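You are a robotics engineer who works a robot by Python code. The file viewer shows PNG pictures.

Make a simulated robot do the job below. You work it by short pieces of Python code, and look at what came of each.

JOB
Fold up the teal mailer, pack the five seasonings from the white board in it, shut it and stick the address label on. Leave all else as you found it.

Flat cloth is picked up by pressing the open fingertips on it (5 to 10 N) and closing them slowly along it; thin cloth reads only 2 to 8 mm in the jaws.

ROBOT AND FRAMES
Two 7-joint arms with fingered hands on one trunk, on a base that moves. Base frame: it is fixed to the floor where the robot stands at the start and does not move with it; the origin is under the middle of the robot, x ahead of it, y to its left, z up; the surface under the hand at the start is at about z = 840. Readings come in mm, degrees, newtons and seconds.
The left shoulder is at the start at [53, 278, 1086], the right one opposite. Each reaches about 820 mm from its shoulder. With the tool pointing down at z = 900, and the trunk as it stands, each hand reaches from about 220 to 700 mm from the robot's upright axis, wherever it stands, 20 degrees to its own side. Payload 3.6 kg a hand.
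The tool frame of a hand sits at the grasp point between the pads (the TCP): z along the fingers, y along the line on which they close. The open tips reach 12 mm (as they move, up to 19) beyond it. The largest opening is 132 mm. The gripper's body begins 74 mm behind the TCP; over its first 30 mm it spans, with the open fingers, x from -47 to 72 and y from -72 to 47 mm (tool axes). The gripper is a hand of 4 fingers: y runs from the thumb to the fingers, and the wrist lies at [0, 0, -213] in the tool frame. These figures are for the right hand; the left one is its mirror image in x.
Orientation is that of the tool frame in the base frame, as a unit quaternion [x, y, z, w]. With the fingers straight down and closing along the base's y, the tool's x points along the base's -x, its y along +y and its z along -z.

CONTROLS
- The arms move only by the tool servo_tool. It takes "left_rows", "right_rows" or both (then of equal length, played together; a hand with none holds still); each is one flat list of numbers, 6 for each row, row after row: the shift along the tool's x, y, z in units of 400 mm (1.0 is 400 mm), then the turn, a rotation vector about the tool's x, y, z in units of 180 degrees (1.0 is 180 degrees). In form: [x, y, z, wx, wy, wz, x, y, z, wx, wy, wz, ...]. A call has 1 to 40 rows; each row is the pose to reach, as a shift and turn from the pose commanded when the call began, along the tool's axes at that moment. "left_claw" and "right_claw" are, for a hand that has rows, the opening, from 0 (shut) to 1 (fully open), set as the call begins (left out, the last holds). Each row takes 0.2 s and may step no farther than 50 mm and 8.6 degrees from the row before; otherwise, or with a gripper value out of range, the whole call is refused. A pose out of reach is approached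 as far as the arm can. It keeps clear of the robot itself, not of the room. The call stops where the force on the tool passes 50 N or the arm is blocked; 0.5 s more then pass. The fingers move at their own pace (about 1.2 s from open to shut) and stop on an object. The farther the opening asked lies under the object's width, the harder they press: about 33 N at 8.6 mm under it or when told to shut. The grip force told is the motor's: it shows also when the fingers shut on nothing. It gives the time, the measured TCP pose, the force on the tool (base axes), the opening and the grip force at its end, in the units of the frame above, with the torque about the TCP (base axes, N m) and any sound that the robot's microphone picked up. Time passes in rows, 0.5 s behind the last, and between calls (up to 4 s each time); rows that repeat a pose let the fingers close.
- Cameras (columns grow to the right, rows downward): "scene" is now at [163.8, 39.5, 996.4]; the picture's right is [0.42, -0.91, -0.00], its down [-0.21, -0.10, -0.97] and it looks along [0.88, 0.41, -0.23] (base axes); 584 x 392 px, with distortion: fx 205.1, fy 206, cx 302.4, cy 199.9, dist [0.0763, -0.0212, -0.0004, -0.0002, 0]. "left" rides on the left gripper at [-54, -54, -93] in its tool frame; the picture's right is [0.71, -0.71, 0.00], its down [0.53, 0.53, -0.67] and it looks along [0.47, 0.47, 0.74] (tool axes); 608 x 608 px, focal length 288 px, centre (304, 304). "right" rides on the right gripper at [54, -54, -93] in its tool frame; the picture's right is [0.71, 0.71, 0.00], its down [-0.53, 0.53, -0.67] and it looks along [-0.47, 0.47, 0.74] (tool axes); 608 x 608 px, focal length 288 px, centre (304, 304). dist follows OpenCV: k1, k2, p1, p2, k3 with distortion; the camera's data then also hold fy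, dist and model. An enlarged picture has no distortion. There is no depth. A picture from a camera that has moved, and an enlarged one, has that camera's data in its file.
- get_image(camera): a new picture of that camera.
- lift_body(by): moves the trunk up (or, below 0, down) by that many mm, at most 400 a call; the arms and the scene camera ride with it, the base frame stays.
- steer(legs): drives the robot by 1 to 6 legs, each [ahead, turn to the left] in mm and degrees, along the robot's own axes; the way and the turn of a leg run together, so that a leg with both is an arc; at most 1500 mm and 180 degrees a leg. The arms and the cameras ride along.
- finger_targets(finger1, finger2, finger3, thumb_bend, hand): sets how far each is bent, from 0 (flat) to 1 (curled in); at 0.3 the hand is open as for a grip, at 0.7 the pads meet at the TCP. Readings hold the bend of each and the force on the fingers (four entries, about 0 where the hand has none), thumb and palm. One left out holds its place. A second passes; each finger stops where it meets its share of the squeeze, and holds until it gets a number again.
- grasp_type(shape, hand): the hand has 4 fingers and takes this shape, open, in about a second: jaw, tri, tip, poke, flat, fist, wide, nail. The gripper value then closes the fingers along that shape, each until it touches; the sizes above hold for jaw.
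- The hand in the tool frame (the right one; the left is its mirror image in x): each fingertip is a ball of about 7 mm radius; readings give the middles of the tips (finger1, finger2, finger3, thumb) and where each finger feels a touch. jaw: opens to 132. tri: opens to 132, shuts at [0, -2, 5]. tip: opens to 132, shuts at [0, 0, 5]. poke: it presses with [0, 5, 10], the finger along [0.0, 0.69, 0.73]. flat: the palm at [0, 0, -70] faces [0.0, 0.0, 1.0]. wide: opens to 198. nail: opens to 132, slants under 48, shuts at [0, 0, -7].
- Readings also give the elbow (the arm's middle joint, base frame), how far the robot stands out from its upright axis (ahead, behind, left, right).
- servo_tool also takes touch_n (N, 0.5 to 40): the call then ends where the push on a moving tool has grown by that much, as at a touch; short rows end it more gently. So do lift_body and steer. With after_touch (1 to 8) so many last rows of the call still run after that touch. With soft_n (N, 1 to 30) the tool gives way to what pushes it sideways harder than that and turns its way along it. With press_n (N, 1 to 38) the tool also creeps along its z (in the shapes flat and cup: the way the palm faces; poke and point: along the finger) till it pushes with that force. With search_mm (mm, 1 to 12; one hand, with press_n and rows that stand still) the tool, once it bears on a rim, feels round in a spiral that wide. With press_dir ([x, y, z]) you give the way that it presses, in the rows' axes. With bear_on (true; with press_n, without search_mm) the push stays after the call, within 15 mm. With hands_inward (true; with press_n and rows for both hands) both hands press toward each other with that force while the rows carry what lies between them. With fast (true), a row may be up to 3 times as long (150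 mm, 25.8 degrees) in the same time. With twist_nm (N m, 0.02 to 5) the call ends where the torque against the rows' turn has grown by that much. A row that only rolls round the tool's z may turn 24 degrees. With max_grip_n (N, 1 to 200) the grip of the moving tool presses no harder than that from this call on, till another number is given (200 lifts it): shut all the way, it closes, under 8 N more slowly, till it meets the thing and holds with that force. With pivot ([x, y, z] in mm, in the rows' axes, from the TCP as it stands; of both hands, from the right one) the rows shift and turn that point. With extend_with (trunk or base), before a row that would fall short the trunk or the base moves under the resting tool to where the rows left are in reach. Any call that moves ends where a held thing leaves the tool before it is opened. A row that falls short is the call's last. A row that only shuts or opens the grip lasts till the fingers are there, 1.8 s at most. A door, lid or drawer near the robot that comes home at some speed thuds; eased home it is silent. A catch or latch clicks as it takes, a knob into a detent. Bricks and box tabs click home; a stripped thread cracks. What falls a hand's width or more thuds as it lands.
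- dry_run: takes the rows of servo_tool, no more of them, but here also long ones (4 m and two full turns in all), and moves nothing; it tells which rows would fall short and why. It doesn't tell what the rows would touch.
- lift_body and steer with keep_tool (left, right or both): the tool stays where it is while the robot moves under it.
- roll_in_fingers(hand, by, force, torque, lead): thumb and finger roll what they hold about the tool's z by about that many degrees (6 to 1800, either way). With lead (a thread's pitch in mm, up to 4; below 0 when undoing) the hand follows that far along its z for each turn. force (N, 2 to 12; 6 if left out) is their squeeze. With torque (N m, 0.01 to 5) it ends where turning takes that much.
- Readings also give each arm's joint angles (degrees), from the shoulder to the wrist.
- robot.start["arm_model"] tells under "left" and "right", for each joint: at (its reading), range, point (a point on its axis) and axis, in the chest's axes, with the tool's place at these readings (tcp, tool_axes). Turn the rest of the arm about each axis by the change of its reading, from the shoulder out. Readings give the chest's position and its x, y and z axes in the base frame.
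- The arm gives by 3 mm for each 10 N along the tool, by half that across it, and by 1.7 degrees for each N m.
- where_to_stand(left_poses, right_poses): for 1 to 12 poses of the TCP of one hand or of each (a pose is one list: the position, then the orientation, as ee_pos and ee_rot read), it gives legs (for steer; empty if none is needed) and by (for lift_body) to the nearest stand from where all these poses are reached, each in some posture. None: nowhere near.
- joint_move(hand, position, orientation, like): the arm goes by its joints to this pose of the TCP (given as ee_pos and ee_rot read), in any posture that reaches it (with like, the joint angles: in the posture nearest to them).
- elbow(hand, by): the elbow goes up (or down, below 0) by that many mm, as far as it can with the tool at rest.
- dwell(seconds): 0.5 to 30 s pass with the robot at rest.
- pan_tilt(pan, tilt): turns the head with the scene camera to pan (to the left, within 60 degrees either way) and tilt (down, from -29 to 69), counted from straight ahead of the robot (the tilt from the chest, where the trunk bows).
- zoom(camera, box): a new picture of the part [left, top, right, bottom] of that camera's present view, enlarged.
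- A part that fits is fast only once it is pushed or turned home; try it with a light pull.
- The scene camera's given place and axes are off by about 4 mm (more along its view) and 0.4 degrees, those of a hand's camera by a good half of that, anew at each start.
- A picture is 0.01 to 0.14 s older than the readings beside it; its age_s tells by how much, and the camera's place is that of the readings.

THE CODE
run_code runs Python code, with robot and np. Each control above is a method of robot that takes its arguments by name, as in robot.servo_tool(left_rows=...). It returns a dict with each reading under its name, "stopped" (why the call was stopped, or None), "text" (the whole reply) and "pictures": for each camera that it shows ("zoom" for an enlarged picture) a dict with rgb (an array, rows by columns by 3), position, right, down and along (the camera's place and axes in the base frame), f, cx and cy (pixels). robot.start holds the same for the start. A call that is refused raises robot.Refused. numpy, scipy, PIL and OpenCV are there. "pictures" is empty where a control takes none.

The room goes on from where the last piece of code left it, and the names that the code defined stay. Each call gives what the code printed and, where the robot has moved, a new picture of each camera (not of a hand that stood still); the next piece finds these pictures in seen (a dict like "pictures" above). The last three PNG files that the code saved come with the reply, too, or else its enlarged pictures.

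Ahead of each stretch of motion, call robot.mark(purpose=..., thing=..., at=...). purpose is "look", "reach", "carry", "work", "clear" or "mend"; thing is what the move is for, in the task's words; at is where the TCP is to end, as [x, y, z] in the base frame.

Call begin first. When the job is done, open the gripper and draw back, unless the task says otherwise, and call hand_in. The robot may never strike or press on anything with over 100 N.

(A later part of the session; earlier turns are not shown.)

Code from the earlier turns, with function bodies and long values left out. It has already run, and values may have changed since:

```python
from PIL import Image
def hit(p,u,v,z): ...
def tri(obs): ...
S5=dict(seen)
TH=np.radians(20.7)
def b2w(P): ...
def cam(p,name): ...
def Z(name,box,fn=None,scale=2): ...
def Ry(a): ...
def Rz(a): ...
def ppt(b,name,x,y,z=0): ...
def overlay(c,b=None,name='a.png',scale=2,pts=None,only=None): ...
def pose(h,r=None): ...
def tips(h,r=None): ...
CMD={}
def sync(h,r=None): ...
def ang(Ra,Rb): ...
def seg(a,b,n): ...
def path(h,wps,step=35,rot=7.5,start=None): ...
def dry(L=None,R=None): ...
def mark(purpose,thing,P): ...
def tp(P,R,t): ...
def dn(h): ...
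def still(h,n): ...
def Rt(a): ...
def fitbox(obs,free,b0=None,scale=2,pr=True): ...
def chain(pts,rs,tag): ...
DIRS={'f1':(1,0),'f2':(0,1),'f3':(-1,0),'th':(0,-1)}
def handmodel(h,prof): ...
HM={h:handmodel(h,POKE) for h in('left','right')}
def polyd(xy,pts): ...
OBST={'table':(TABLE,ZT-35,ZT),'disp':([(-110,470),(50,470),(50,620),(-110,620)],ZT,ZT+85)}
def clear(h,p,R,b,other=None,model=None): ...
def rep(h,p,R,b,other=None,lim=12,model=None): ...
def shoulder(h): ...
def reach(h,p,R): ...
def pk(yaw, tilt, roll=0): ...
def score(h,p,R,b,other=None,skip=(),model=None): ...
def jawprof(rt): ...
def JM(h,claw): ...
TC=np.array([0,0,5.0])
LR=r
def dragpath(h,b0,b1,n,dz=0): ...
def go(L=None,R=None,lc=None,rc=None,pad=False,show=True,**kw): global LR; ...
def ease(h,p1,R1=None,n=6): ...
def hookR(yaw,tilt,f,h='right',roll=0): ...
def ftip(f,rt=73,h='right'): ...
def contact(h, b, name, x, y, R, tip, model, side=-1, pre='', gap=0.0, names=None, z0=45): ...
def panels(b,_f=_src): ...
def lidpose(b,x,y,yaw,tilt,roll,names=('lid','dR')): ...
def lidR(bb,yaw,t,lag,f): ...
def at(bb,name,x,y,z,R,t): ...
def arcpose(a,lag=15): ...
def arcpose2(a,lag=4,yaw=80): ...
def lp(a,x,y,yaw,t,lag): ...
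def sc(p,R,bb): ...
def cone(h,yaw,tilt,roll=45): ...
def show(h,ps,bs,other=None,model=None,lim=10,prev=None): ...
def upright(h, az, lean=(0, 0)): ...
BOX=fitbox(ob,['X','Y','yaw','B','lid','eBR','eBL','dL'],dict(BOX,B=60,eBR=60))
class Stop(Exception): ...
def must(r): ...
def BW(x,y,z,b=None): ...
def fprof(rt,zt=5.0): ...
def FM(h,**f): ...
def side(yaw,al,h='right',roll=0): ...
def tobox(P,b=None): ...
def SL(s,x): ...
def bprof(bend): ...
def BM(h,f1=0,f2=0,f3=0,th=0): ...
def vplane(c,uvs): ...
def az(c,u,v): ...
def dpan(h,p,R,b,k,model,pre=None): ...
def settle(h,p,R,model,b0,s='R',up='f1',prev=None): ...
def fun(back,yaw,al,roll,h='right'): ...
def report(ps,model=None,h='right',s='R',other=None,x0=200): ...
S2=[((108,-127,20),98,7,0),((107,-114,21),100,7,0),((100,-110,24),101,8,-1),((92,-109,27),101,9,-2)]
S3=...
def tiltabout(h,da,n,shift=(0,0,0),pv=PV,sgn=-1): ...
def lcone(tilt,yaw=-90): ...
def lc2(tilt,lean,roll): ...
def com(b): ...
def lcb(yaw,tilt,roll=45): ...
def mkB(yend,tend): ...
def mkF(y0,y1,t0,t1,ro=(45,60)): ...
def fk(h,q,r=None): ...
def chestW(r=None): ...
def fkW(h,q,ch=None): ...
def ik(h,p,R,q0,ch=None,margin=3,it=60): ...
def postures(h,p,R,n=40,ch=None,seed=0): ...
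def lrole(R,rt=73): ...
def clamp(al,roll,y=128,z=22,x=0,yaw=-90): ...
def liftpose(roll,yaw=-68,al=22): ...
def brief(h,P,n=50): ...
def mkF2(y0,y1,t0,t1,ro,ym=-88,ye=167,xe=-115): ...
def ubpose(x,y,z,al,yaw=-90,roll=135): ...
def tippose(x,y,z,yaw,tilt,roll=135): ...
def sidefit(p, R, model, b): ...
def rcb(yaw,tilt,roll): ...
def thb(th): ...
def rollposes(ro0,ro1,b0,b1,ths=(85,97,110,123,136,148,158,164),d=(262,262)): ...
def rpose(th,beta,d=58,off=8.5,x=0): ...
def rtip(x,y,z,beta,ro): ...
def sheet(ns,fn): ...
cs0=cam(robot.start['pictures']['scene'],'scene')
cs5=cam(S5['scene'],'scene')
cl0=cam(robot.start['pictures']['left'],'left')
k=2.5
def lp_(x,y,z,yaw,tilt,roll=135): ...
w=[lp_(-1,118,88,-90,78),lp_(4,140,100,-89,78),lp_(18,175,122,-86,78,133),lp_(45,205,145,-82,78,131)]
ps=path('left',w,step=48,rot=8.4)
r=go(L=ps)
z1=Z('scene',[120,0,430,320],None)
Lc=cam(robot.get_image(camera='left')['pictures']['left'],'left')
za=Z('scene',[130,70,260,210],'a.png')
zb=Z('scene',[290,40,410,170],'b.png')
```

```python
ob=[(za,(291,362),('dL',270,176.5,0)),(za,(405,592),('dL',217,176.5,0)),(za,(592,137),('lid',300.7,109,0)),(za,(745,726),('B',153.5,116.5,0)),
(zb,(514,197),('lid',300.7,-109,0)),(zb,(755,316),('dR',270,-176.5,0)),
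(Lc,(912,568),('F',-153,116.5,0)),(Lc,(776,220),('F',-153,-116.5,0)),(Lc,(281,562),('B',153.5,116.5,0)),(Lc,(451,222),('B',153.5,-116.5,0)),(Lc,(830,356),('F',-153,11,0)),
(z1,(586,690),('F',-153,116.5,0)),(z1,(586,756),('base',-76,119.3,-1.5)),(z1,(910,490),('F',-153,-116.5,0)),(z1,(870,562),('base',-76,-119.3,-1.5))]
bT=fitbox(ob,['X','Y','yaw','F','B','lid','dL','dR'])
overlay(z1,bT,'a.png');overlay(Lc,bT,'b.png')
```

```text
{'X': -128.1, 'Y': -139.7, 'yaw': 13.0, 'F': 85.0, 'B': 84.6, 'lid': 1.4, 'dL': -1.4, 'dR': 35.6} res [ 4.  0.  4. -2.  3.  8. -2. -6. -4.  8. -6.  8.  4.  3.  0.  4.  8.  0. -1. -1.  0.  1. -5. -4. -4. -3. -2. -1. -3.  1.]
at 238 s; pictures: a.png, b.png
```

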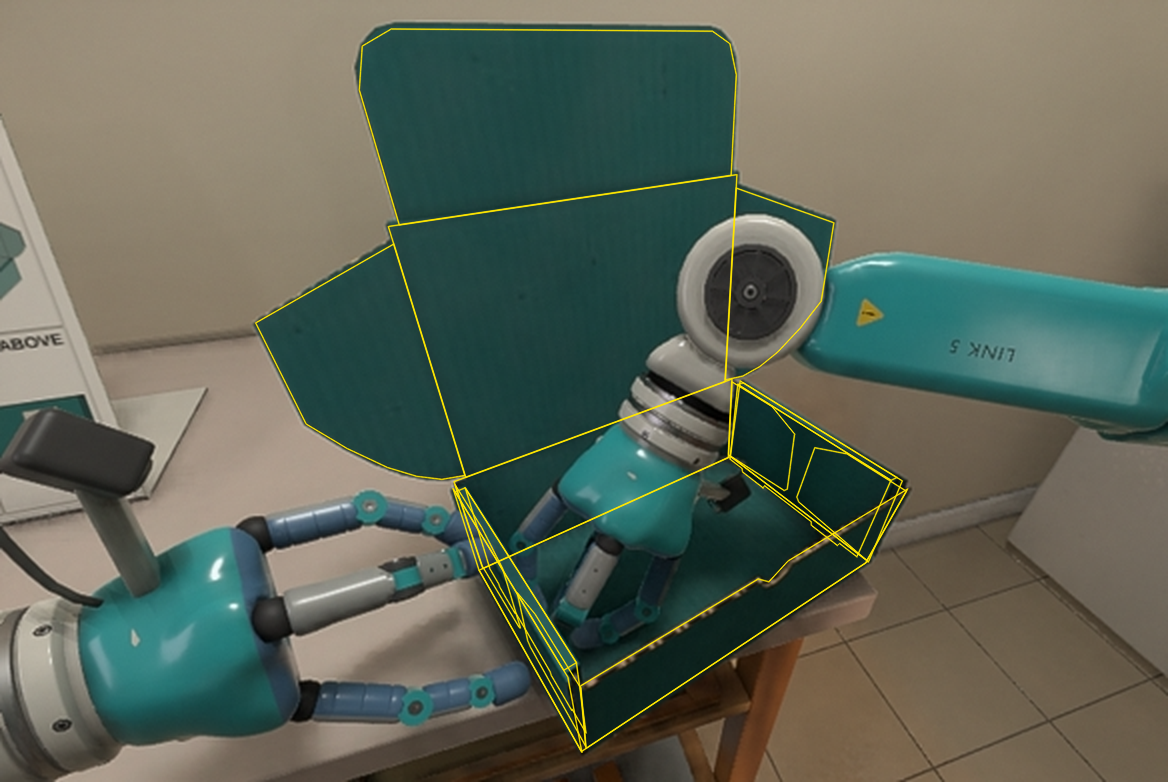

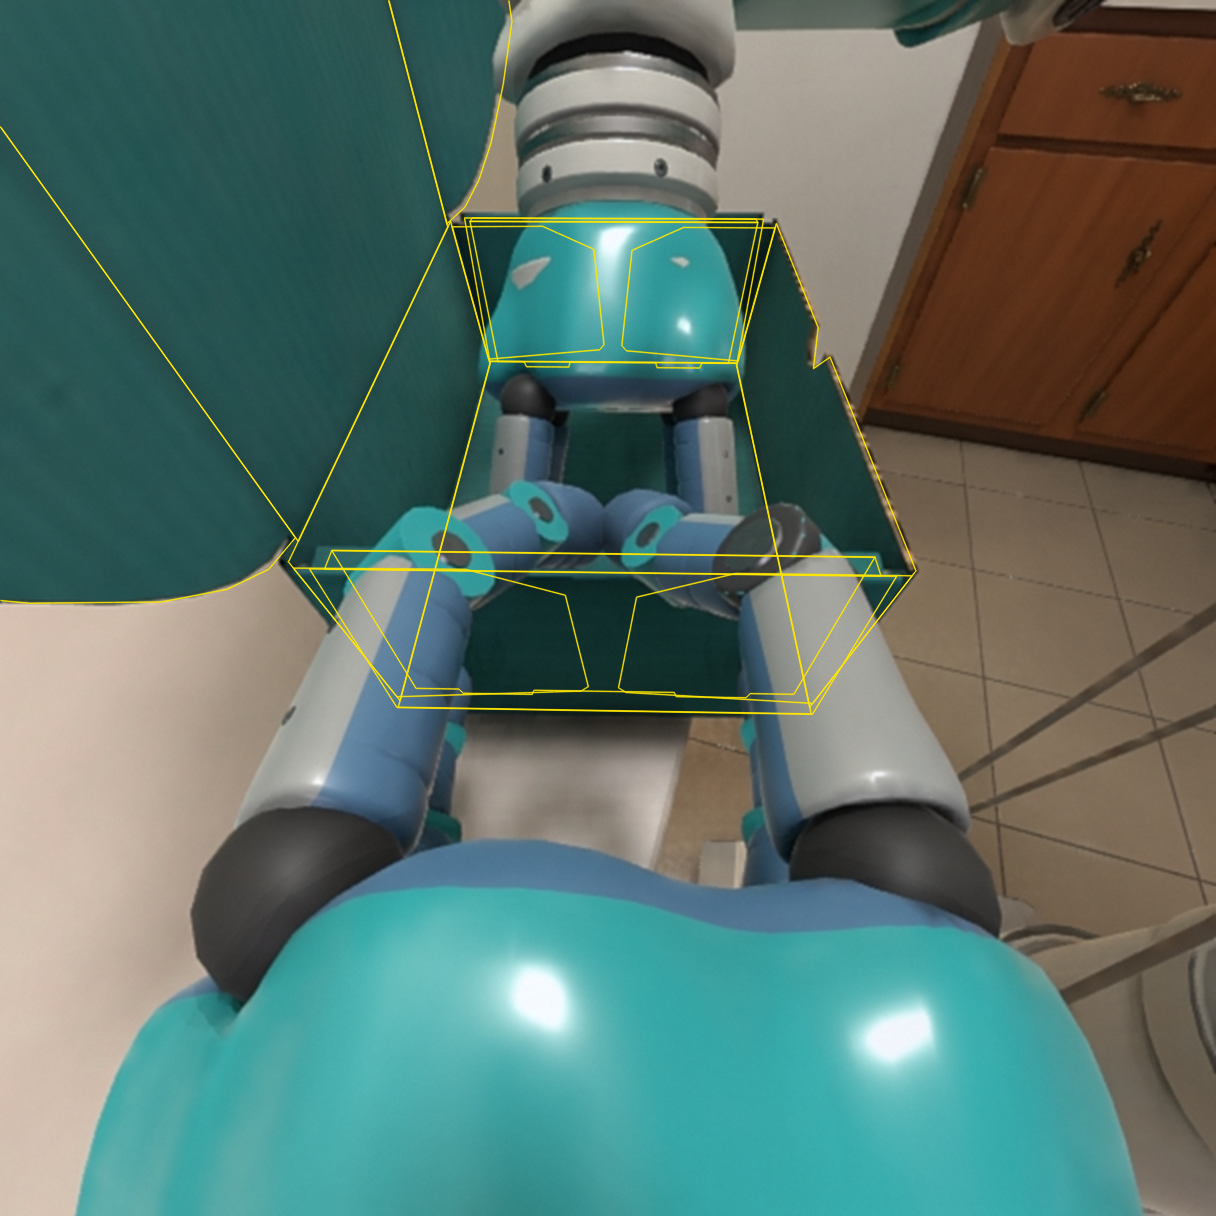

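```python
BOX.update(bT);BOX['dL']=0;Rb=Rz(BOX['yaw']);dY=Rb@np.array([0,1.0,0])
M0L=JM('left',0.045);M0R=JM('right',0.045);HM['right']=JM('right',0.15)
def reartip(h,R,rt=10):
    sx=1 if h=='right' else -1;T=[np.array([sx*dx*rt,dy*rt,5.0]) for dx,dy in DIRS.values()];ex=Rz(BOX['yaw'])@[1,0,0]
    T.sort(key=lambda t:-(R@t)@ex);return (T[0]+T[1])/2
def dlt(rho):
    r_=np.radians(min(rho,80));off=abs(-8.5+14*np.cos(r_));return 14*np.sin(r_)-np.sqrt(max(0,49-max(0,off-1.5)**2))+max(0,rho-80)*0.122
def flappose(phi,lean,yaw,al=10,dw=0,dn_=0,roll=131):
    bb=dict(BOX,dL=phi,B=BOX['B']+lean*0.5,lid=BOX['lid']+lean*0.5);R=lcb(yaw,90-al,roll);rho=phi-(yaw+90)
    return (tp(ppt(bb,'dL',243,176.5-dlt(rho)+dw,-8.5-dn_),R,reartip('left',R)),R),bb
sched=[(0,0,-122),(5,4,-121),(13,6,-119),(24,6,-115),(37,5,-110),(51,4,-104),(65,3,-97),(79,2,-90),(92,1,-84),(103,0,-80),(113,-1,-78)]
FP=[flappose(*s) for s in sched];psD=[f[0] for f in FP];bsD=[f[1] for f in FP]
so,_=flappose(0,0,-120,dw=16,dn_=5)
app=path('left',[lp_(14,170,120,-92,79,134),lp_(50,205,148,-103,80,133),lp_(88,206,164,-114,80,131),so],step=48,rot=8.4)
HRn=pose('right');HM['left']=M0L
show('left',app,[BOX]*len(app),HRn,M0L,lim=20)
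print();show('left',psD,bsD,HRn,M0L,lim=14,prev=app[-1])
print([rep('right',*HRn,bb,None,lim=20,model=HM['right']).split() for bb in bsD[-1:]])
D,tag=clear('right',*HRn,bsD[-1],None,HM['right']);print('flap to right hand',D['dL'].min().round(1),tag[D['dL'].argmin()])
dry(L=app+psD)
```

```text
[-154.   34.  962.] 44 3 401 
[-140.   55.  976.] 29 6 417 
[-125.   76.  990.] 29 6 437 
[-107.   81.  998.] 21 6 466 
[ -88.   86. 1006.] 21 6 496 dL/f1d:18.4
[ -76.   78. 1007.] 14 6 524 dL/f1d:10.9 dL/f2d:14.0 dL/thd:14.7 dL/f3d:16.4

[ -77.   61. 1008.] 17 2 530 dL/f1d:-1.9 dL/thd:-0.3 dL/f3d:0.4 dL/f2d:1.2 dL/f1m:11.6 dL/thm:13.1
[ -92.   57. 1009.] 15 1 514 dL/f1d:-1.4 dL/thd:-0.5 dL/f3d:0.5 dL/f2d:0.8 dL/f1m:12.1 dL/thm:13.0
[-105.   53. 1009.] 14 2 496 dL/f1d:-1.3 dL/thd:-0.6 dL/f3d:0.5 dL/f2d:0.6 dL/f1m:12.4 dL/thm:12.8
[-116.   46. 1008.] 13 4 474 dL/f1d:-1.3 dL/thd:-0.6 dL/f3d:0.4 dL/f2d:0.7 dL/f1m:12.5 dL/thm:12.7
[-125.   37. 1008.] 13 5 450 dL/f1d:-1.5 dL/thd:-0.5 dL/f3d:0.2 dL/f2d:0.9 dL/thm:12.8 dL/f1m:12.9
[-133.   24. 1009.] 14 6 426 dL/f1d:-1.6 dL/thd:-0.3 dL/f3d:0.3 dL/f2d:1.0 dL/thm:13.2 dL/f1m:13.5
[-137.   10. 1010.] 15 7 403 dL/f1d:-1.7 dL/thd:-0.4 dL/f3d:0.3 dL/f2d:1.1 dL/thm:13.7
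[-137.   -5. 1011.] 15 7 385 dL/f1d:-1.6 dL/thd:-0.5 dL/f3d:0.4 dL/f2d:1.0
[-134.  -18. 1012.] 14 6 375 dL/f1d:-1.5 dL/thd:0.1 dL/f2d:0.9 dL/f3d:1.1
[-129.  -29. 1012.] 12 4 373 dL/f1d:-1.4 dL/f2d:0.8 dL/thd:1.1 dL/f3d:2.1
[-122.  -38. 1013.] 11 2 376 dL/f1d:-1.2 dL/f2d:0.6 dL/thd:2.4 dL/f3d:3.5
[['base/f1d:-1.7', 'base/thd:-1.5', 'iL/f2d:-1.1', 'iL/f3d:-1.1', 'table/f1d:1.3', 'table/thd:1.5', 'eBL/f3d:2.5']]
flap to right hand 23.6 palm
every row is in reach
left fingertips at the last pose, as now bent (base frame): [[475.0, -117.0, 1019.0], [499.0, -83.0, 972.0], [437.0, -146.0, 966.0], [465.0, -125.0, 1018.0]]
at 238 s; pictures: scene
```

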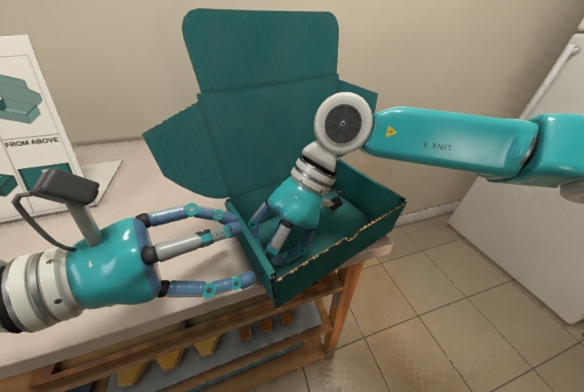

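```python
mark('reach','teal mailer: left dust flap',app[-1][0])
r=go(L=app,lc=0.05)
print(r['left_fingertips'],tobox(tips('left')).round(1))
Lc=cam(robot.get_image(camera='left')['pictures']['left'],'left')
overlay(Lc,BOX,'b.png')
z1=Z('scene',[60,40,330,300],None);overlay(z1,BOX,'a.png',pts=tips('left'))
```

```text
t=240.3 stopped=None chestz=1253.9
 l: p[ -78.8   76.8 1006.9] z[-0.28 -0.94 -0.17] y[ 0.75 -0.11 -0.65] F[-0.1 -0.6  0.2] w8.3 ff[0.0, 0.0, 0.0, 0.1, 0.1, 0.0] q[  34   14  -13   72  -78   94 -129]
 r: p[-151.5  -50.4  860.4] z[-0.13  0.57 -0.81] y[-0.82  0.4   0.41] F[ 0.5 -4.4 15.6] w20.7 ff[5.5, 3.4, 3.7, 0.1, 9.2, 0.0] q[  31   32  -48  101 -110   70   86]
 >> right_still pressing with: 15
 >> right_touch: [[15.5, -3.7, 12.3], [-4.8, 35.7, -2.7], [-34.9, 3.9, -2.2], [3.2, -17.1, 12.0]]
 >> left joints allow a turn about the tool's z of: [40.0, -360.0]
[[-6.0, 0.0, 3.0], [0.1, 6.2, 1.9], [6.6, -0.7, 2.1], [0.0, -6.3, 3.1]] [[ 98.3 194.7 169.3]
 [100.1 196.6 161. ]
 [ 91.8 201.2 160.6]
 [ 90.7 199.  168.9]]
at 240 s; pictures: scene, left, b.png, a.png
```

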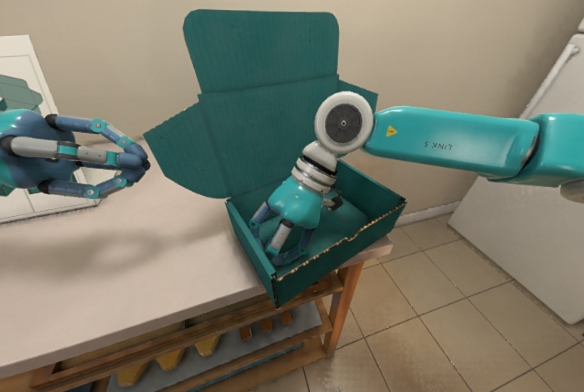

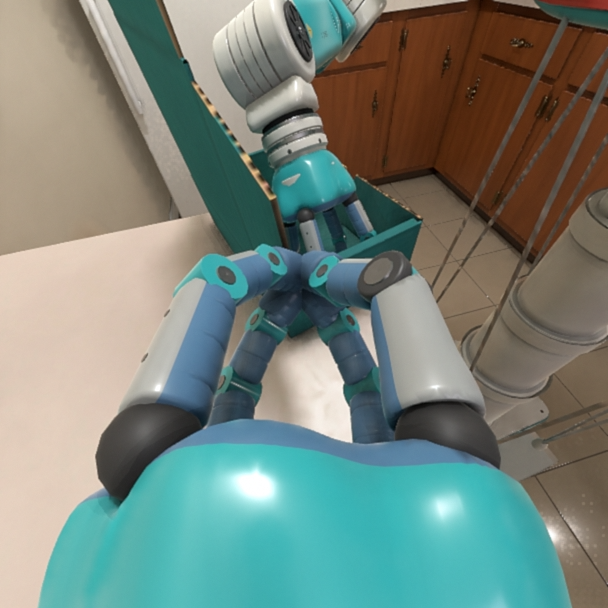

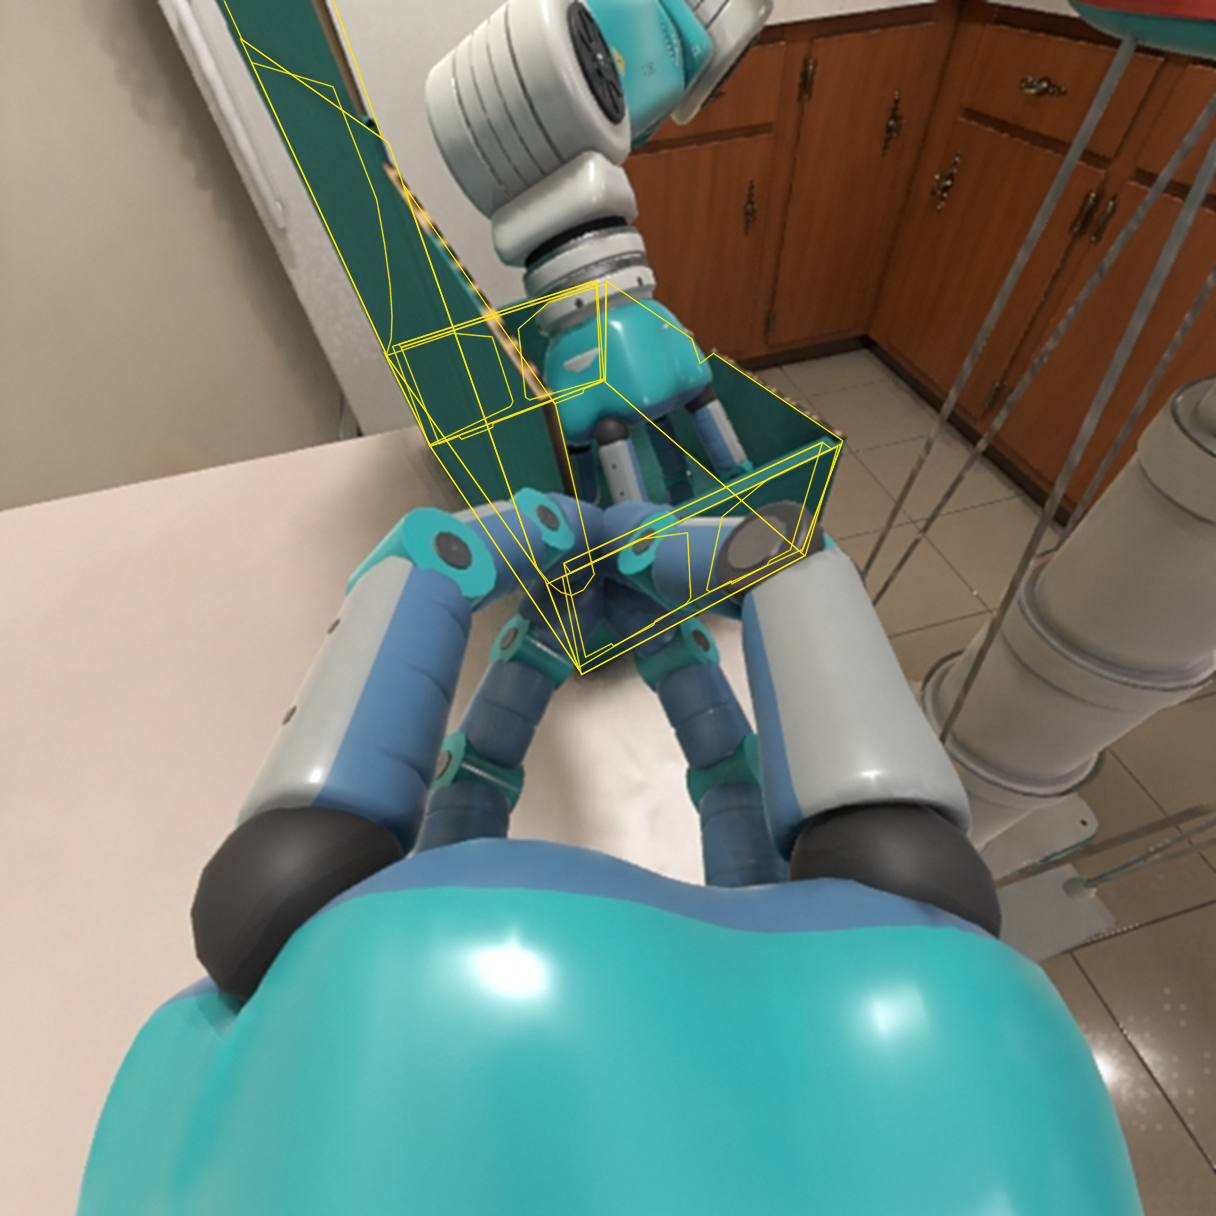

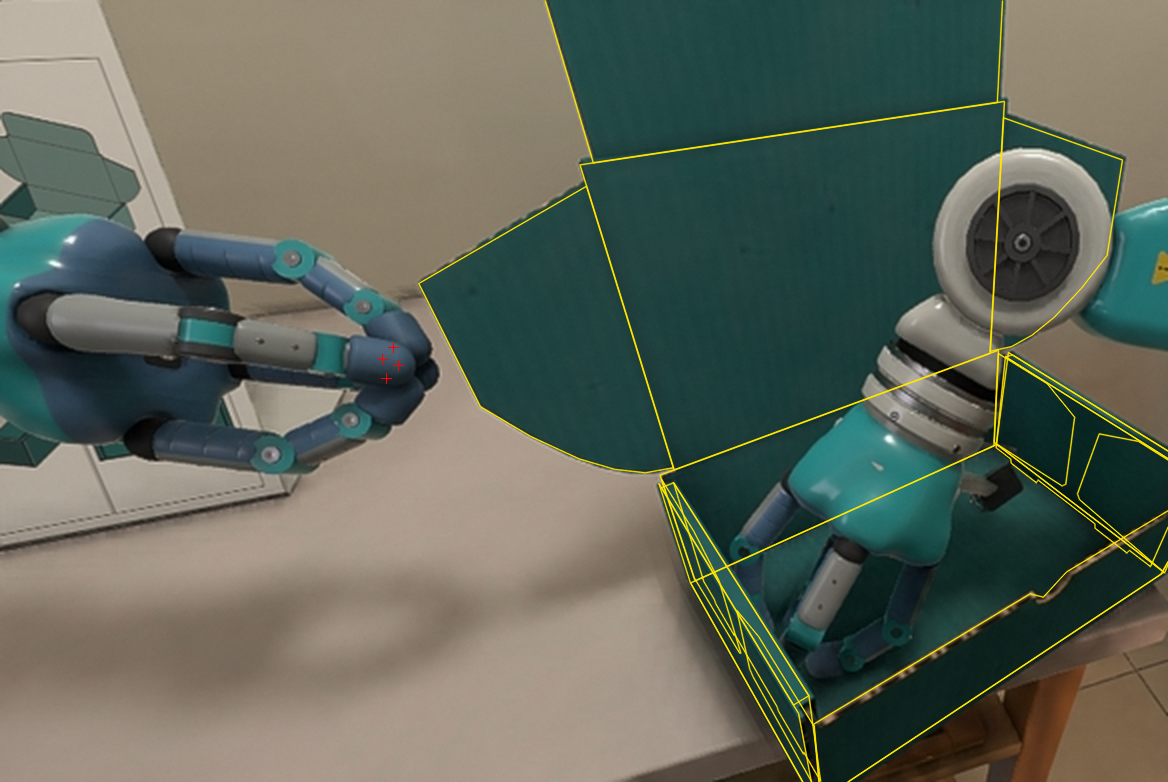

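```python
print({k:v for k,v in LR.items() if k.startswith('left') and 'joint' not in k})
zt=Z('left',[230,190,380,340],'a.png')
zs_=Z('scene',[95,130,175,200],'b.png')
overlay(zs_,BOX,'b.png',pts=tips('left'))
```

```text
{'left_ee_pos': [467.4, 6.1, 1006.9], 'left_ee_rot': [0.292, 0.708, -0.576, 0.286], 'left_contact_force': [0.1, -0.6, 0.2], 'left_wrist_torque': [0.02, 0.02, 0.01], 'left_grip_width': 8.3, 'left_gripper_force': 0.0, 'left_shape': 'jaw', 'left_bend': [0.71, 0.71, 0.71, 0.68], 'left_finger forces': [0.0, 0.0, 0.0, 0.1, 0.1, 0.0], 'left_fingertips': [[-6.0, 0.0, 3.0], [0.1, 6.2, 1.9], [6.6, -0.7, 2.1], [0.0, -6.3, 3.1]], 'left_elbow': [165.0, 175.6, 1014.7]}
at 240 s; pictures: a.png, b.png
```

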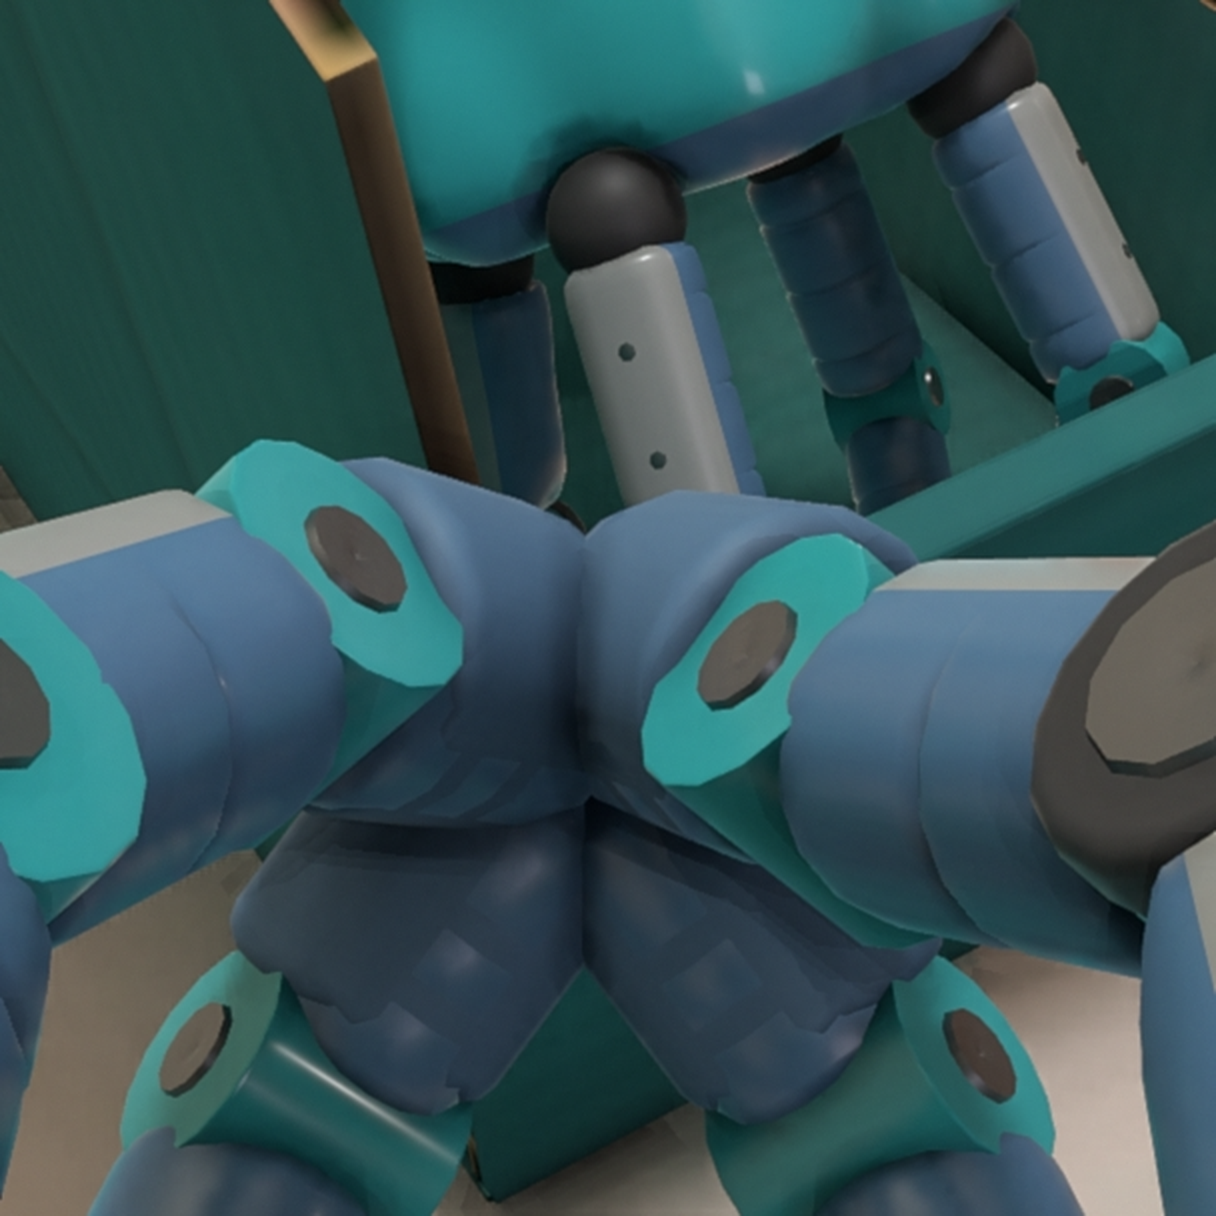

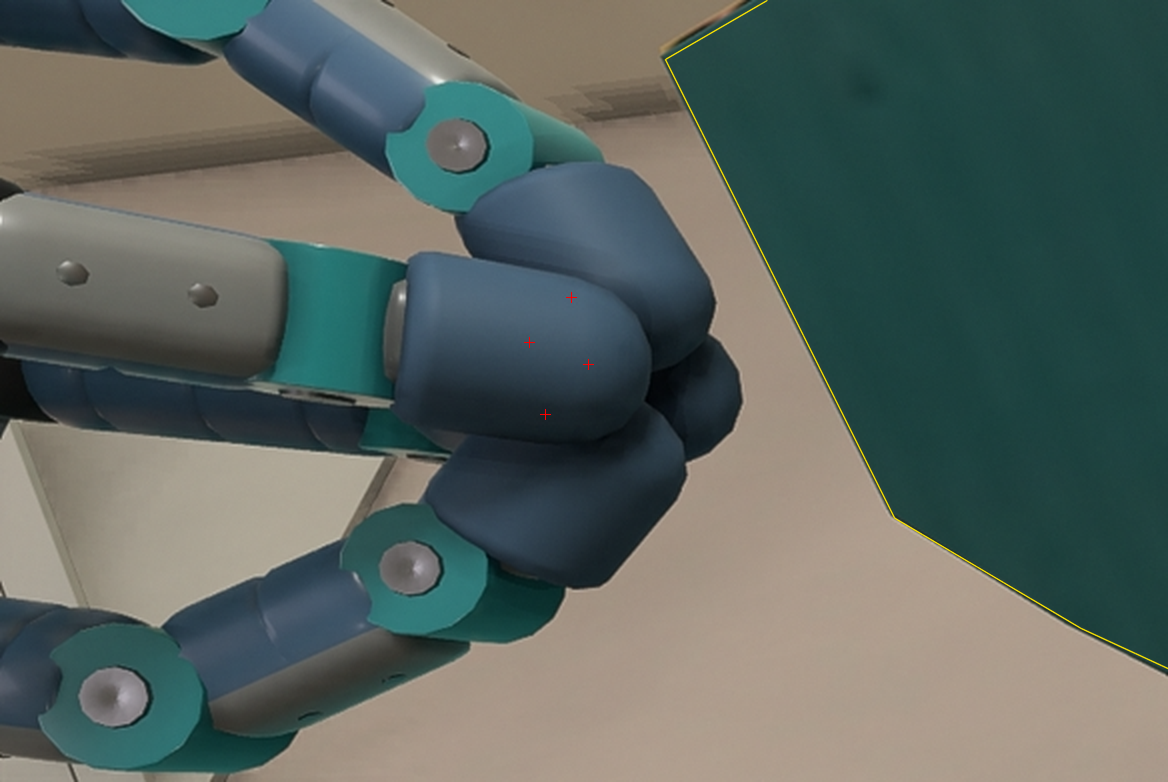

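```python
def reartip(h,R,rt=9.7,zc=8.0):
    sx=1 if h=='right' else -1;T=[np.array([sx*dx*rt,dy*rt,zc]) for dx,dy in DIRS.values()];ex=Rz(BOX['yaw'])@[1,0,0]
    T.sort(key=lambda t:-(R@t)@ex);return (T[0]+T[1])/2
sched=[(0,0,-122,10,1.5,4),(2,2,-122,10,1.5,0),(6,5,-121,10,1.3,0),(13,7,-119,10,0.8,0),(24,6,-115),(37,5,-110),(51,4,-104),(65,3,-97),(79,2,-90),(92,1,-84),(103,0,-80),(113,-1,-78)]
FP=[flappose(*s) for s in sched];psD=[f[0] for f in FP];bsD=[f[1] for f in FP]
mark('work','teal mailer: crease the left dust flap',psD[-1][0])
r=go(L=psD+[psD[-1]])
print(tobox(tips('left')).round(1))
Lc=cam(robot.get_image(camera='left')['pictures']['left'],'left')
overlay(Lc,bsD[-1],'b.png')
z1=Z('scene',[120,0,430,320],None);overlay(z1,bsD[-1],'a.png')
```

```text
t=243.4 stopped=None chestz=1253.5
 l: p[-123.9  -32.8 1014.5] z[ 0.41 -0.89 -0.17] y[ 0.64  0.42 -0.65] F[-1.9  1.9  0.5] w7.5 ff[1.5, 0.0, 0.0, 0.1, 0.0, 0.1] q[   4   -2  -25  114 -127   55  -95]
 r: p[-151.6  -50.5  860.9] z[-0.12  0.56 -0.82] y[-0.82  0.4   0.4 ] F[ 2.5 -3.6 15.2] w20.7 ff[5.3, 1.0, 1.3, 0.0, 9.8, 0.0] q[  31   32  -48  101 -111   71   87]
 >> left_touch: [[-10.5, 3.8, 12.8], -, -, -]
 >> right_still pressing with: 15
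 >> right_touch: [[16.1, -3.4, 12.8], [-4.1, 34.5, -3.2], [-34.1, 4.7, -2.9], [3.9, -16.8, 12.2]]
 >> left joints allow a turn about the tool's z of: [150.0, -30.0]
[[ 36.4  98.5 180.2]
 [ 36.8 101.7 166.4]
 [ 22.2  98.8 164.6]
 [ 22.   94.5 177.7]]
at 243 s; pictures: scene, left, b.png, a.png
```

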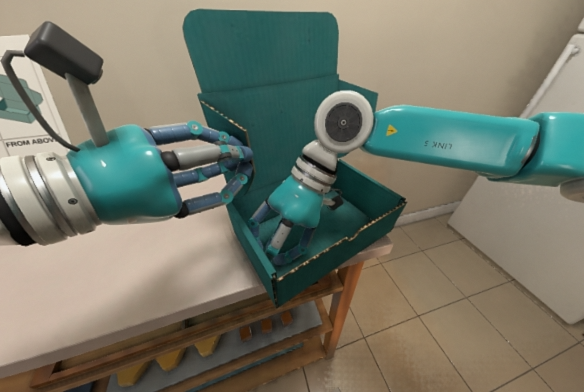

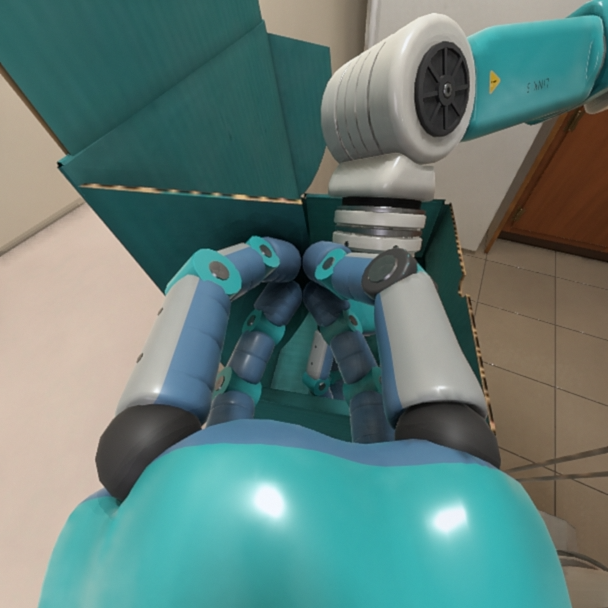

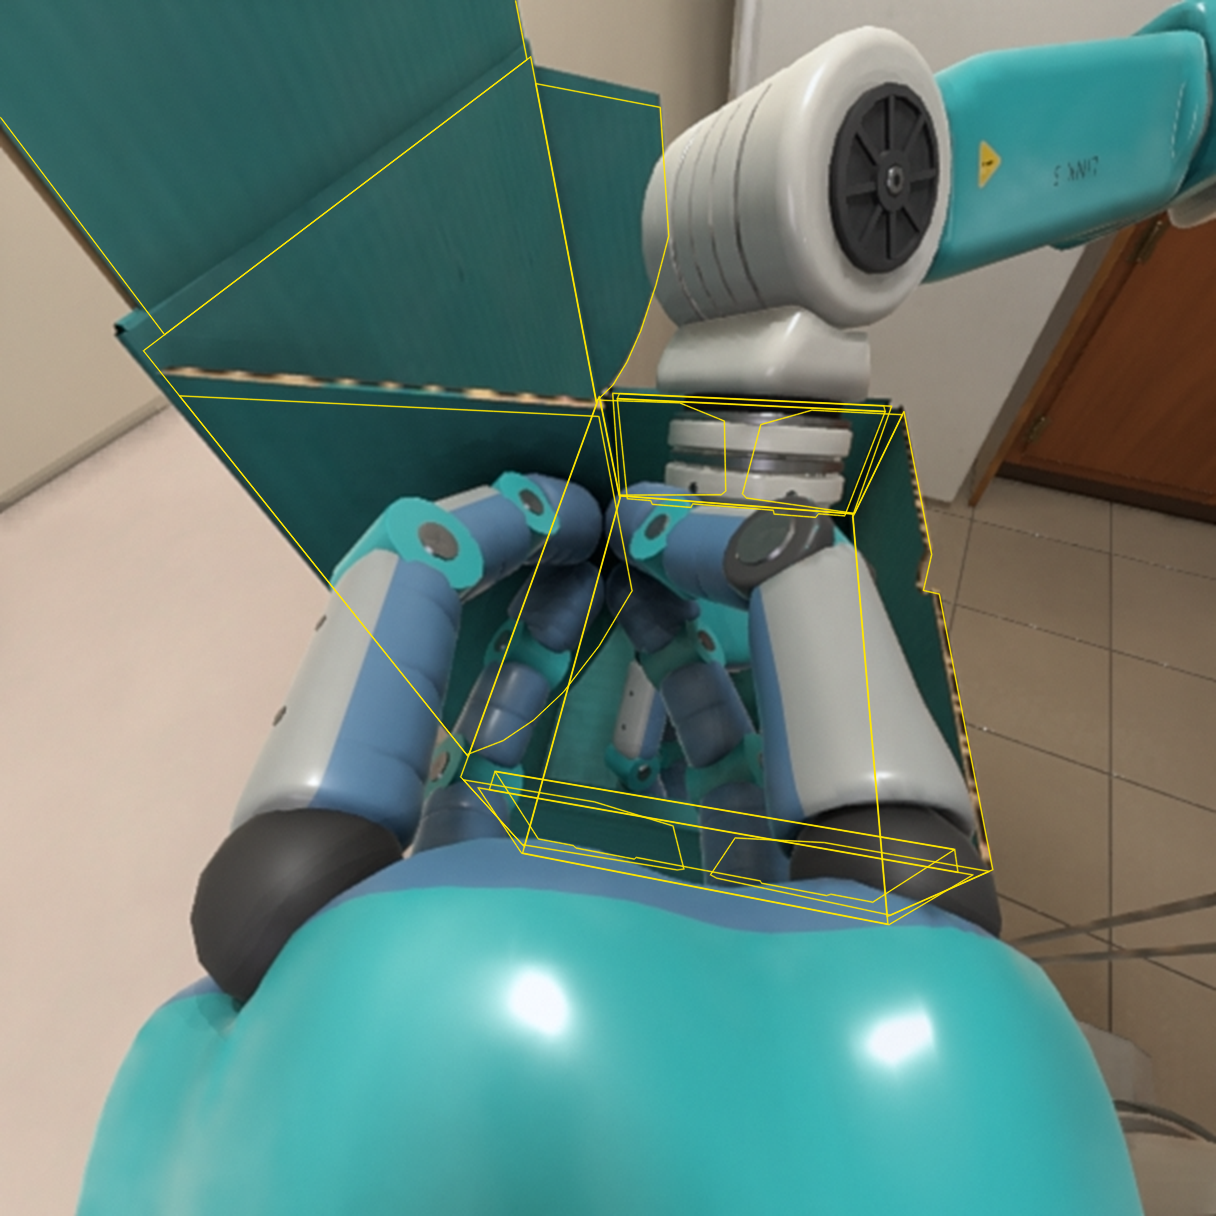

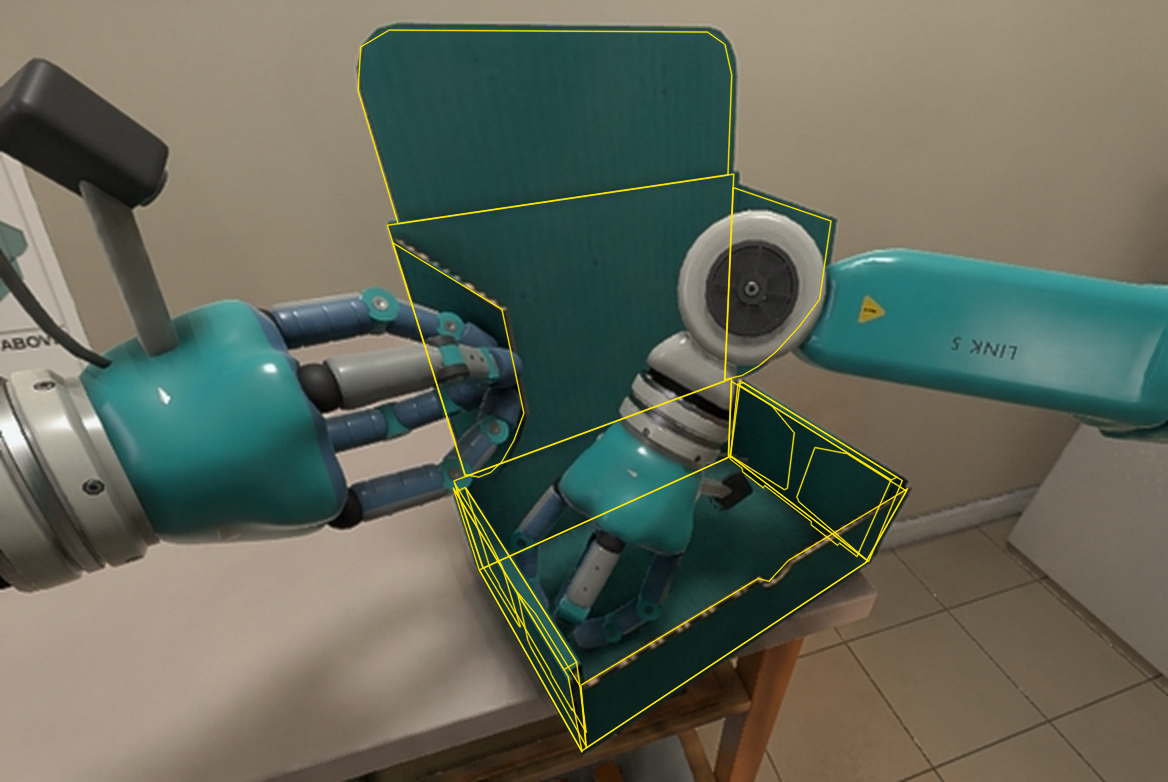

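```python
BOX['dL']=54
BN=dict(BOX,X=-50,Y=295,yaw=0)
def wallgrasp(b,ro,x=-25,z=62,lean=12,tilt=0):
    R=Rz(b['yaw'])@Ry(-lean)@cone('left',-90,tilt,ro);return tp(BW(x,116.2,z,b),R,TC),R
M3=JM('left',0.33)
print(LR['left_joint angles'])
for ro in(135,45,-45):
    print('== roll',ro,round(ang(wallgrasp(BOX,ro)[1],CMD['left'][1])),rep('left',*wallgrasp(BOX,ro),BOX,None,lim=15,model=M3))
    brief('left',wallgrasp(BOX,ro));print('   --');brief('left',wallgrasp(BN,ro))
```

```text
[3.9, -1.5, -24.6, 113.9, -127.0, 55.0, -94.9]
== roll 135 79 iL/thm:7.3 sL/f3m:7.5 iL/f1d:8.3 iL/f1m:8.3 iL/thd:8.3 sL/f2d:8.5 sL/f3d:8.5
     31 [82, 8, -93, 97, -114, 79, -15] [-184.0, 230.0, 1208.0]
     31 [89, 8, -98, 97, -109, 72, -12] [-181.0, 217.0, 1238.0]
     14 [59, 5, -72, 96, -135, 101, -30] [-228.0, 246.0, 1094.0]
     14 [59, 5, -73, 96, 46, -101, 150] [-227.0, 246.0, 1096.0]
     12 [56, 4, -70, 96, -138, 103, -33] [-238.0, 245.0, 1081.0]
     12 [73, 8, -85, 97, 59, -88, 160] [-195.0, 242.0, 1162.0]
     10 [54, 3, -68, 96, 40, -105, 145] [-245.0, 243.0, 1072.0]
   --
     41 [33, 67, -44, 102, -117, 74, -99] [-370.0, 552.0, 1160.0]
     41 [64, 76, -89, 103, 75, -52, 91] [-329.0, 550.0, 1261.0]
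     41 [62, 76, -86, 103, -106, 53, -90] [-333.0, 551.0, 1255.0]
     38 [78, 74, -109, 103, 78, -43, 94] [-310.0, 536.0, 1296.0]
     31 [25, 58, -29, 102, -124, 84, -105] [-382.0, 534.0, 1110.0]
     26 [22, 52, -21, 102, 52, -89, 72] [-387.0, 519.0, 1085.0]
     18 [19, 43, -11, 102, 44, -97, 64] [-390.0, 488.0, 1047.0]
     10 [18, 31, 0, 102, 32, -105, 54] [-388.0, 439.0, 1009.0]
     8 [91, -15, 127, 103, 116, 69, 143] [-204.0, 153.0, 1218.0]
== roll 45 125 iL/f1m:7.3 sL/thm:7.5 iL/f1d:8.3 iL/f2d:8.3 iL/f2m:8.3 sL/f3d:8.5 sL/thd:8.5
     32 [80, 9, -90, 97, 64, -81, 74] [-186.0, 234.0, 1194.0]
     31 [86, 8, -96, 97, 69, -75, 76] [-182.0, 223.0, 1225.0]
     30 [76, 8, -87, 97, -119, 85, -108] [-191.0, 239.0, 1175.0]
     29 [97, 6, -106, 96, -102, 63, -100] [-184.0, 195.0, 1278.0]
     26 [105, 3, -112, 96, 84, -53, 82] [-194.0, 170.0, 1311.0]
     14 [59, 5, -72, 96, -135, 101, -120] [-229.0, 246.0, 1094.0]
     11 [54, 4, -69, 96, 41, -104, 56] [-242.0, 244.0, 1075.0]
   --
     41 [69, 76, -95, 103, 76, -49, 2] [-324.0, 546.0, 1272.0]
     41 [36, 68, -49, 103, 65, -71, -7] [-366.0, 554.0, 1172.0]
     29 [23, 56, -25, 102, 55, -86, -16] [-385.0, 528.0, 1099.0]
     24 [88, 71, -123, 103, 82, -36, 6] [-293.0, 519.0, 1322.0]
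     17 [18, 41, -9, 102, 41, -98, -28] [-390.0, 479.0, 1038.0]
     10 [22, 53, -22, 102, -128, 88, 162] [-387.0, 520.0, 1086.0]
     9 [18, 28, 3, 102, -151, 106, 141] [-386.0, 428.0, 1003.0]
== roll -45 166 iL/f2m:7.3 sL/f1m:7.5 iL/f2d:8.3 iL/f3d:8.3 iL/f3m:8.3 sL/f1d:8.5 sL/thd:8.5
     31 [85, 8, -95, 97, 68, -76, -14] [-182.0, 225.0, 1219.0]
     31 [88, 8, -98, 97, 71, -73, -13] [-181.0, 218.0, 1235.0]
     23 [111, 0, -117, 96, 89, -47, -7] [-205.0, 150.0, 1332.0]
     20 [65, 7, -78, 97, 52, -95, -25] [-210.0, 247.0, 1125.0]
     17 [65, 7, -77, 97, -129, 96, 155] [-212.0, 247.0, 1122.0]
     9 [53, 3, -67, 96, 38, -106, -36] [-248.0, 242.0, 1068.0]
   --
     41 [32, 66, -43, 102, 63, -74, -99] [-371.0, 550.0, 1155.0]
     41 [40, 71, -55, 103, -113, 67, 84] [-360.0, 556.0, 1189.0]
     41 [76, 75, -105, 103, -102, 45, 93] [-314.0, 539.0, 1290.0]
     40 [32, 65, -42, 102, -117, 75, 81] [-372.0, 550.0, 1153.0]
     30 [84, 73, -117, 103, -100, 39, 95] [-301.0, 527.0, 1311.0]
     21 [20, 47, -15, 102, -133, 94, 67] [-390.0, 502.0, 1061.0]
     16 [18, 40, -8, 102, 41, -99, -118] [-390.0, 478.0, 1037.0]
     9 [18, 29, 2, 102, -150, 106, 52] [-386.0, 431.0, 1005.0]
at 243 s; pictures: none, as the robot has not moved
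```

```python
def rel(P,r=None):
    r=r or LR;x,y,hd=r['robot x, y, heading'];o=b2w([x,y,0]);return (np.asarray(P,float)-o)@Rz(hd-20.7)
def unrel(P,r=None):
    r=r or LR;x,y,hd=r['robot x, y, heading'];o=b2w([x,y,0]);return Rz(hd-20.7)@np.asarray(P,float)+o
print(TH,rel(pose('right')[0]),rel(b2w(LR['right_elbow'])))
def follow(h,ps,q=None):
    q=np.array(q or LR[h+'_joint angles'],float);o=[]
    for p,R in ps:
        q,e=ik(h,p,R,q);o.append((q.copy(),e))
    return o
for P,yaw,tilt in[((380,-290,975),25,60),((400,-280,975),20,45),((380,-300,970),35,70),((350,-250,975),45,60),((420,-300,965),15,35)]:
    R=cone('right',yaw+2.3,tilt,-45);p=unrel(P)
    ps=path('right',[(BW(0,60,45),None),(BW(-5,30,125),None),(p,R)],step=45,rot=8.4)
    q,e=follow('right',ps)[-1];pts=fkW('right',q)[2]
    print(P,yaw,tilt,len(ps),q.round(0),round(e,3),'elbow',rel(pts[3]).round(0),'wrist',rel(p-213*R[:,2]).round(0))
```

```text
0.3612831551628262 [360.01248623 -66.55921996 860.9       ] [ 203.17724683 -414.54173056 1031.1       ]
(380, -290, 975) 25 60 14 [ -17.   39.   -5.  136. -144.   47.  137.] 0.0 elbow [ -46. -479. 1017.] wrist [ 213. -368. 1082.]
(400, -280, 975) 20 45 14 [   0.   47.  -14.  137. -149.   70.  159.] 0.0 elbow [  47. -507. 1035.] wrist [ 258. -332. 1126.]
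(380, -300, 970) 35 70 13 [ -21.   44.   -3.  126. -110.   29.  104.] 0.0 elbow [ -61. -498. 1038.] wrist [ 216. -415. 1043.]
(350, -250, 975) 45 60 12 [ -16.   50.   -8.  134. -119.   41.  117.] 0.0 elbow [ -33. -520. 1053.] wrist [ 220. -380. 1082.]
(420, -300, 965) 15 35 15 [  10.   51.  -19.  130. -142.   79.  166.] 0.0 elbow [  96. -519. 1060.] wrist [ 302. -332. 1139.]
at 243 s; pictures: none, as the robot has not moved
```

```python
G=wallgrasp(BOX,135);G1=wallgrasp(BOX,135,z=112)
def lq(x,y,z,tilt,lean,yaw=-90,ro=135):
    R=Rb@Ry(-lean)@cone('left',yaw,tilt,ro);return tp(BW(x,y,z),R,TC),R
wl=[lp_(30,122,172,-79,78,131),lp_(30,150,170,-81,73,132),lp_(22,178,166,-83,66,133),lq(-2,190,158,58,2,-85),lq(-25,180,150,50,4,-87),lq(-33,165,142,42,6,-88),lq(-33,150,135,34,8),lq(-31,138,128,26,9),lq(-29,128,121,18,10),lq(-27,121,113,10,11),lq(-25,117,100,3,12),wallgrasp(BOX,135,z=80),G]
psL=path('left',wl,step=45,rot=8.55);print(len(psL))
Ri=cone('right',47,68,-45);pi_=unrel((335,-245,975))
p0,R0=CMD['right']
wr=[(p0,R0)]*3+[(BW(0,84,24),None),(BW(0,70,60),None),(BW(-4,55,105),None)]
psR=path('right',wr,step=48,rot=8.4);psR+=path('right',[(BW(-20,30,140),seg((p0,R0),(pi_,Ri),5)[0][1]),(pi_,Ri)],step=45,rot=8.4,start=psR[-1]);print(len(psR))
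n=max(len(psL),len(psR));psL2=psL+[psL[-1]]*(n-len(psL));psR2=psR+[psR[-1]]*(n-len(psR))
HM['left']=M3
for a,b_ in zip(psL2,psR2): print(tobox(a[0]).round(0),rep('left',*a,BOX,b_,lim=14,model=M3),' || ',tobox(b_[0]).round(0),rep('right',*b_,BOX,None,lim=12,model=JM('right',0.2)))
dry(L=psL2,R=psR2)
```

```text
13
15
[ 29. 127. 173.] dL/f1m:-8.2 dL/f2d:-7.3 dL/f1d:-5.9 dL/f2m:-3.3 dL/f1p:13.5  ||  [-6. 93. 13.] base/f1d:-7.3 base/thd:-7.3 table/thd:-5.6 table/f1d:-5.5 iL/f3d:-3.1 iL/f2d:-3.0 eBL/f3d:0.5
[ 29. 155. 171.] dL/f1d:-2.4 dL/f1m:8.6 dL/f2d:9.1  ||  [-6. 93. 13.] base/f1d:-7.3 base/thd:-7.3 table/thd:-5.6 table/f1d:-5.5 iL/f3d:-3.1 iL/f2d:-3.0 eBL/f3d:0.5
[ 21. 183. 168.]   ||  [-6. 93. 13.] base/f1d:-7.3 base/thd:-7.3 table/thd:-5.6 table/f1d:-5.5 iL/f3d:-3.1 iL/f2d:-3.0 eBL/f3d:0.5
[ -2. 194. 161.]   ||  [-0. 84. 24.] base/thd:2.9 base/f1d:3.0 iL/f3d:5.5 iL/f2d:5.6 table/thd:5.9 table/f1d:6.0 eBL/f3d:9.1
[-25. 184. 153.]   ||  [ 0. 70. 60.] 
[-34. 168. 146.]   ||  [ -4.  55. 105.] 
[-34. 153. 139.]   ||  [-12.  42. 122.] 
[-32. 140. 132.]   ||  [-20.  30. 140.] 
[-30. 130. 126.]   ||  [-26.  15. 139.] 
[-28. 122. 118.]   ||  [-32.  -1. 138.] 
[-26. 117. 105.]   ||  [-37. -16. 137.] 
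[-26. 116.  85.] iL/thd:8.3 sL/f3d:8.5 iL/f1d:9.5 tL/thd:9.7 sL/f2d:9.8 tL/f3d:10.0 tL/f1d:10.5  ||  [-43. -32. 136.] 
[-26. 116.  67.] iL/thm:7.3 sL/f3m:7.5 iL/f1d:8.3 iL/f1m:8.3 iL/thd:8.3 sL/f2d:8.5 sL/f3d:8.5  ||  [-49. -47. 135.] 
[-26. 116.  67.] iL/thm:7.3 sL/f3m:7.5 iL/f1d:8.3 iL/f1m:8.3 iL/thd:8.3 sL/f2d:8.5 sL/f3d:8.5  ||  [-55. -63. 134.] 
[-26. 116.  67.] iL/thm:7.3 sL/f3m:7.5 iL/f1d:8.3 iL/f1m:8.3 iL/thd:8.3 sL/f2d:8.5 sL/f3d:8.5  ||  [-61. -78. 134.] 
every row is in reach
left fingertips at the last pose, as now bent (base frame): [[423.0, -132.0, 906.0], [414.0, -120.0, 906.0], [402.0, -127.0, 903.0], [410.0, -139.0, 902.0]]
right fingertips at the last pose, as now bent (base frame): [[480.0, -308.0, 962.0], [484.0, -299.0, 984.0], [506.0, -308.0, 984.0], [502.0, -316.0, 963.0]]
at 243 s; pictures: scene
```

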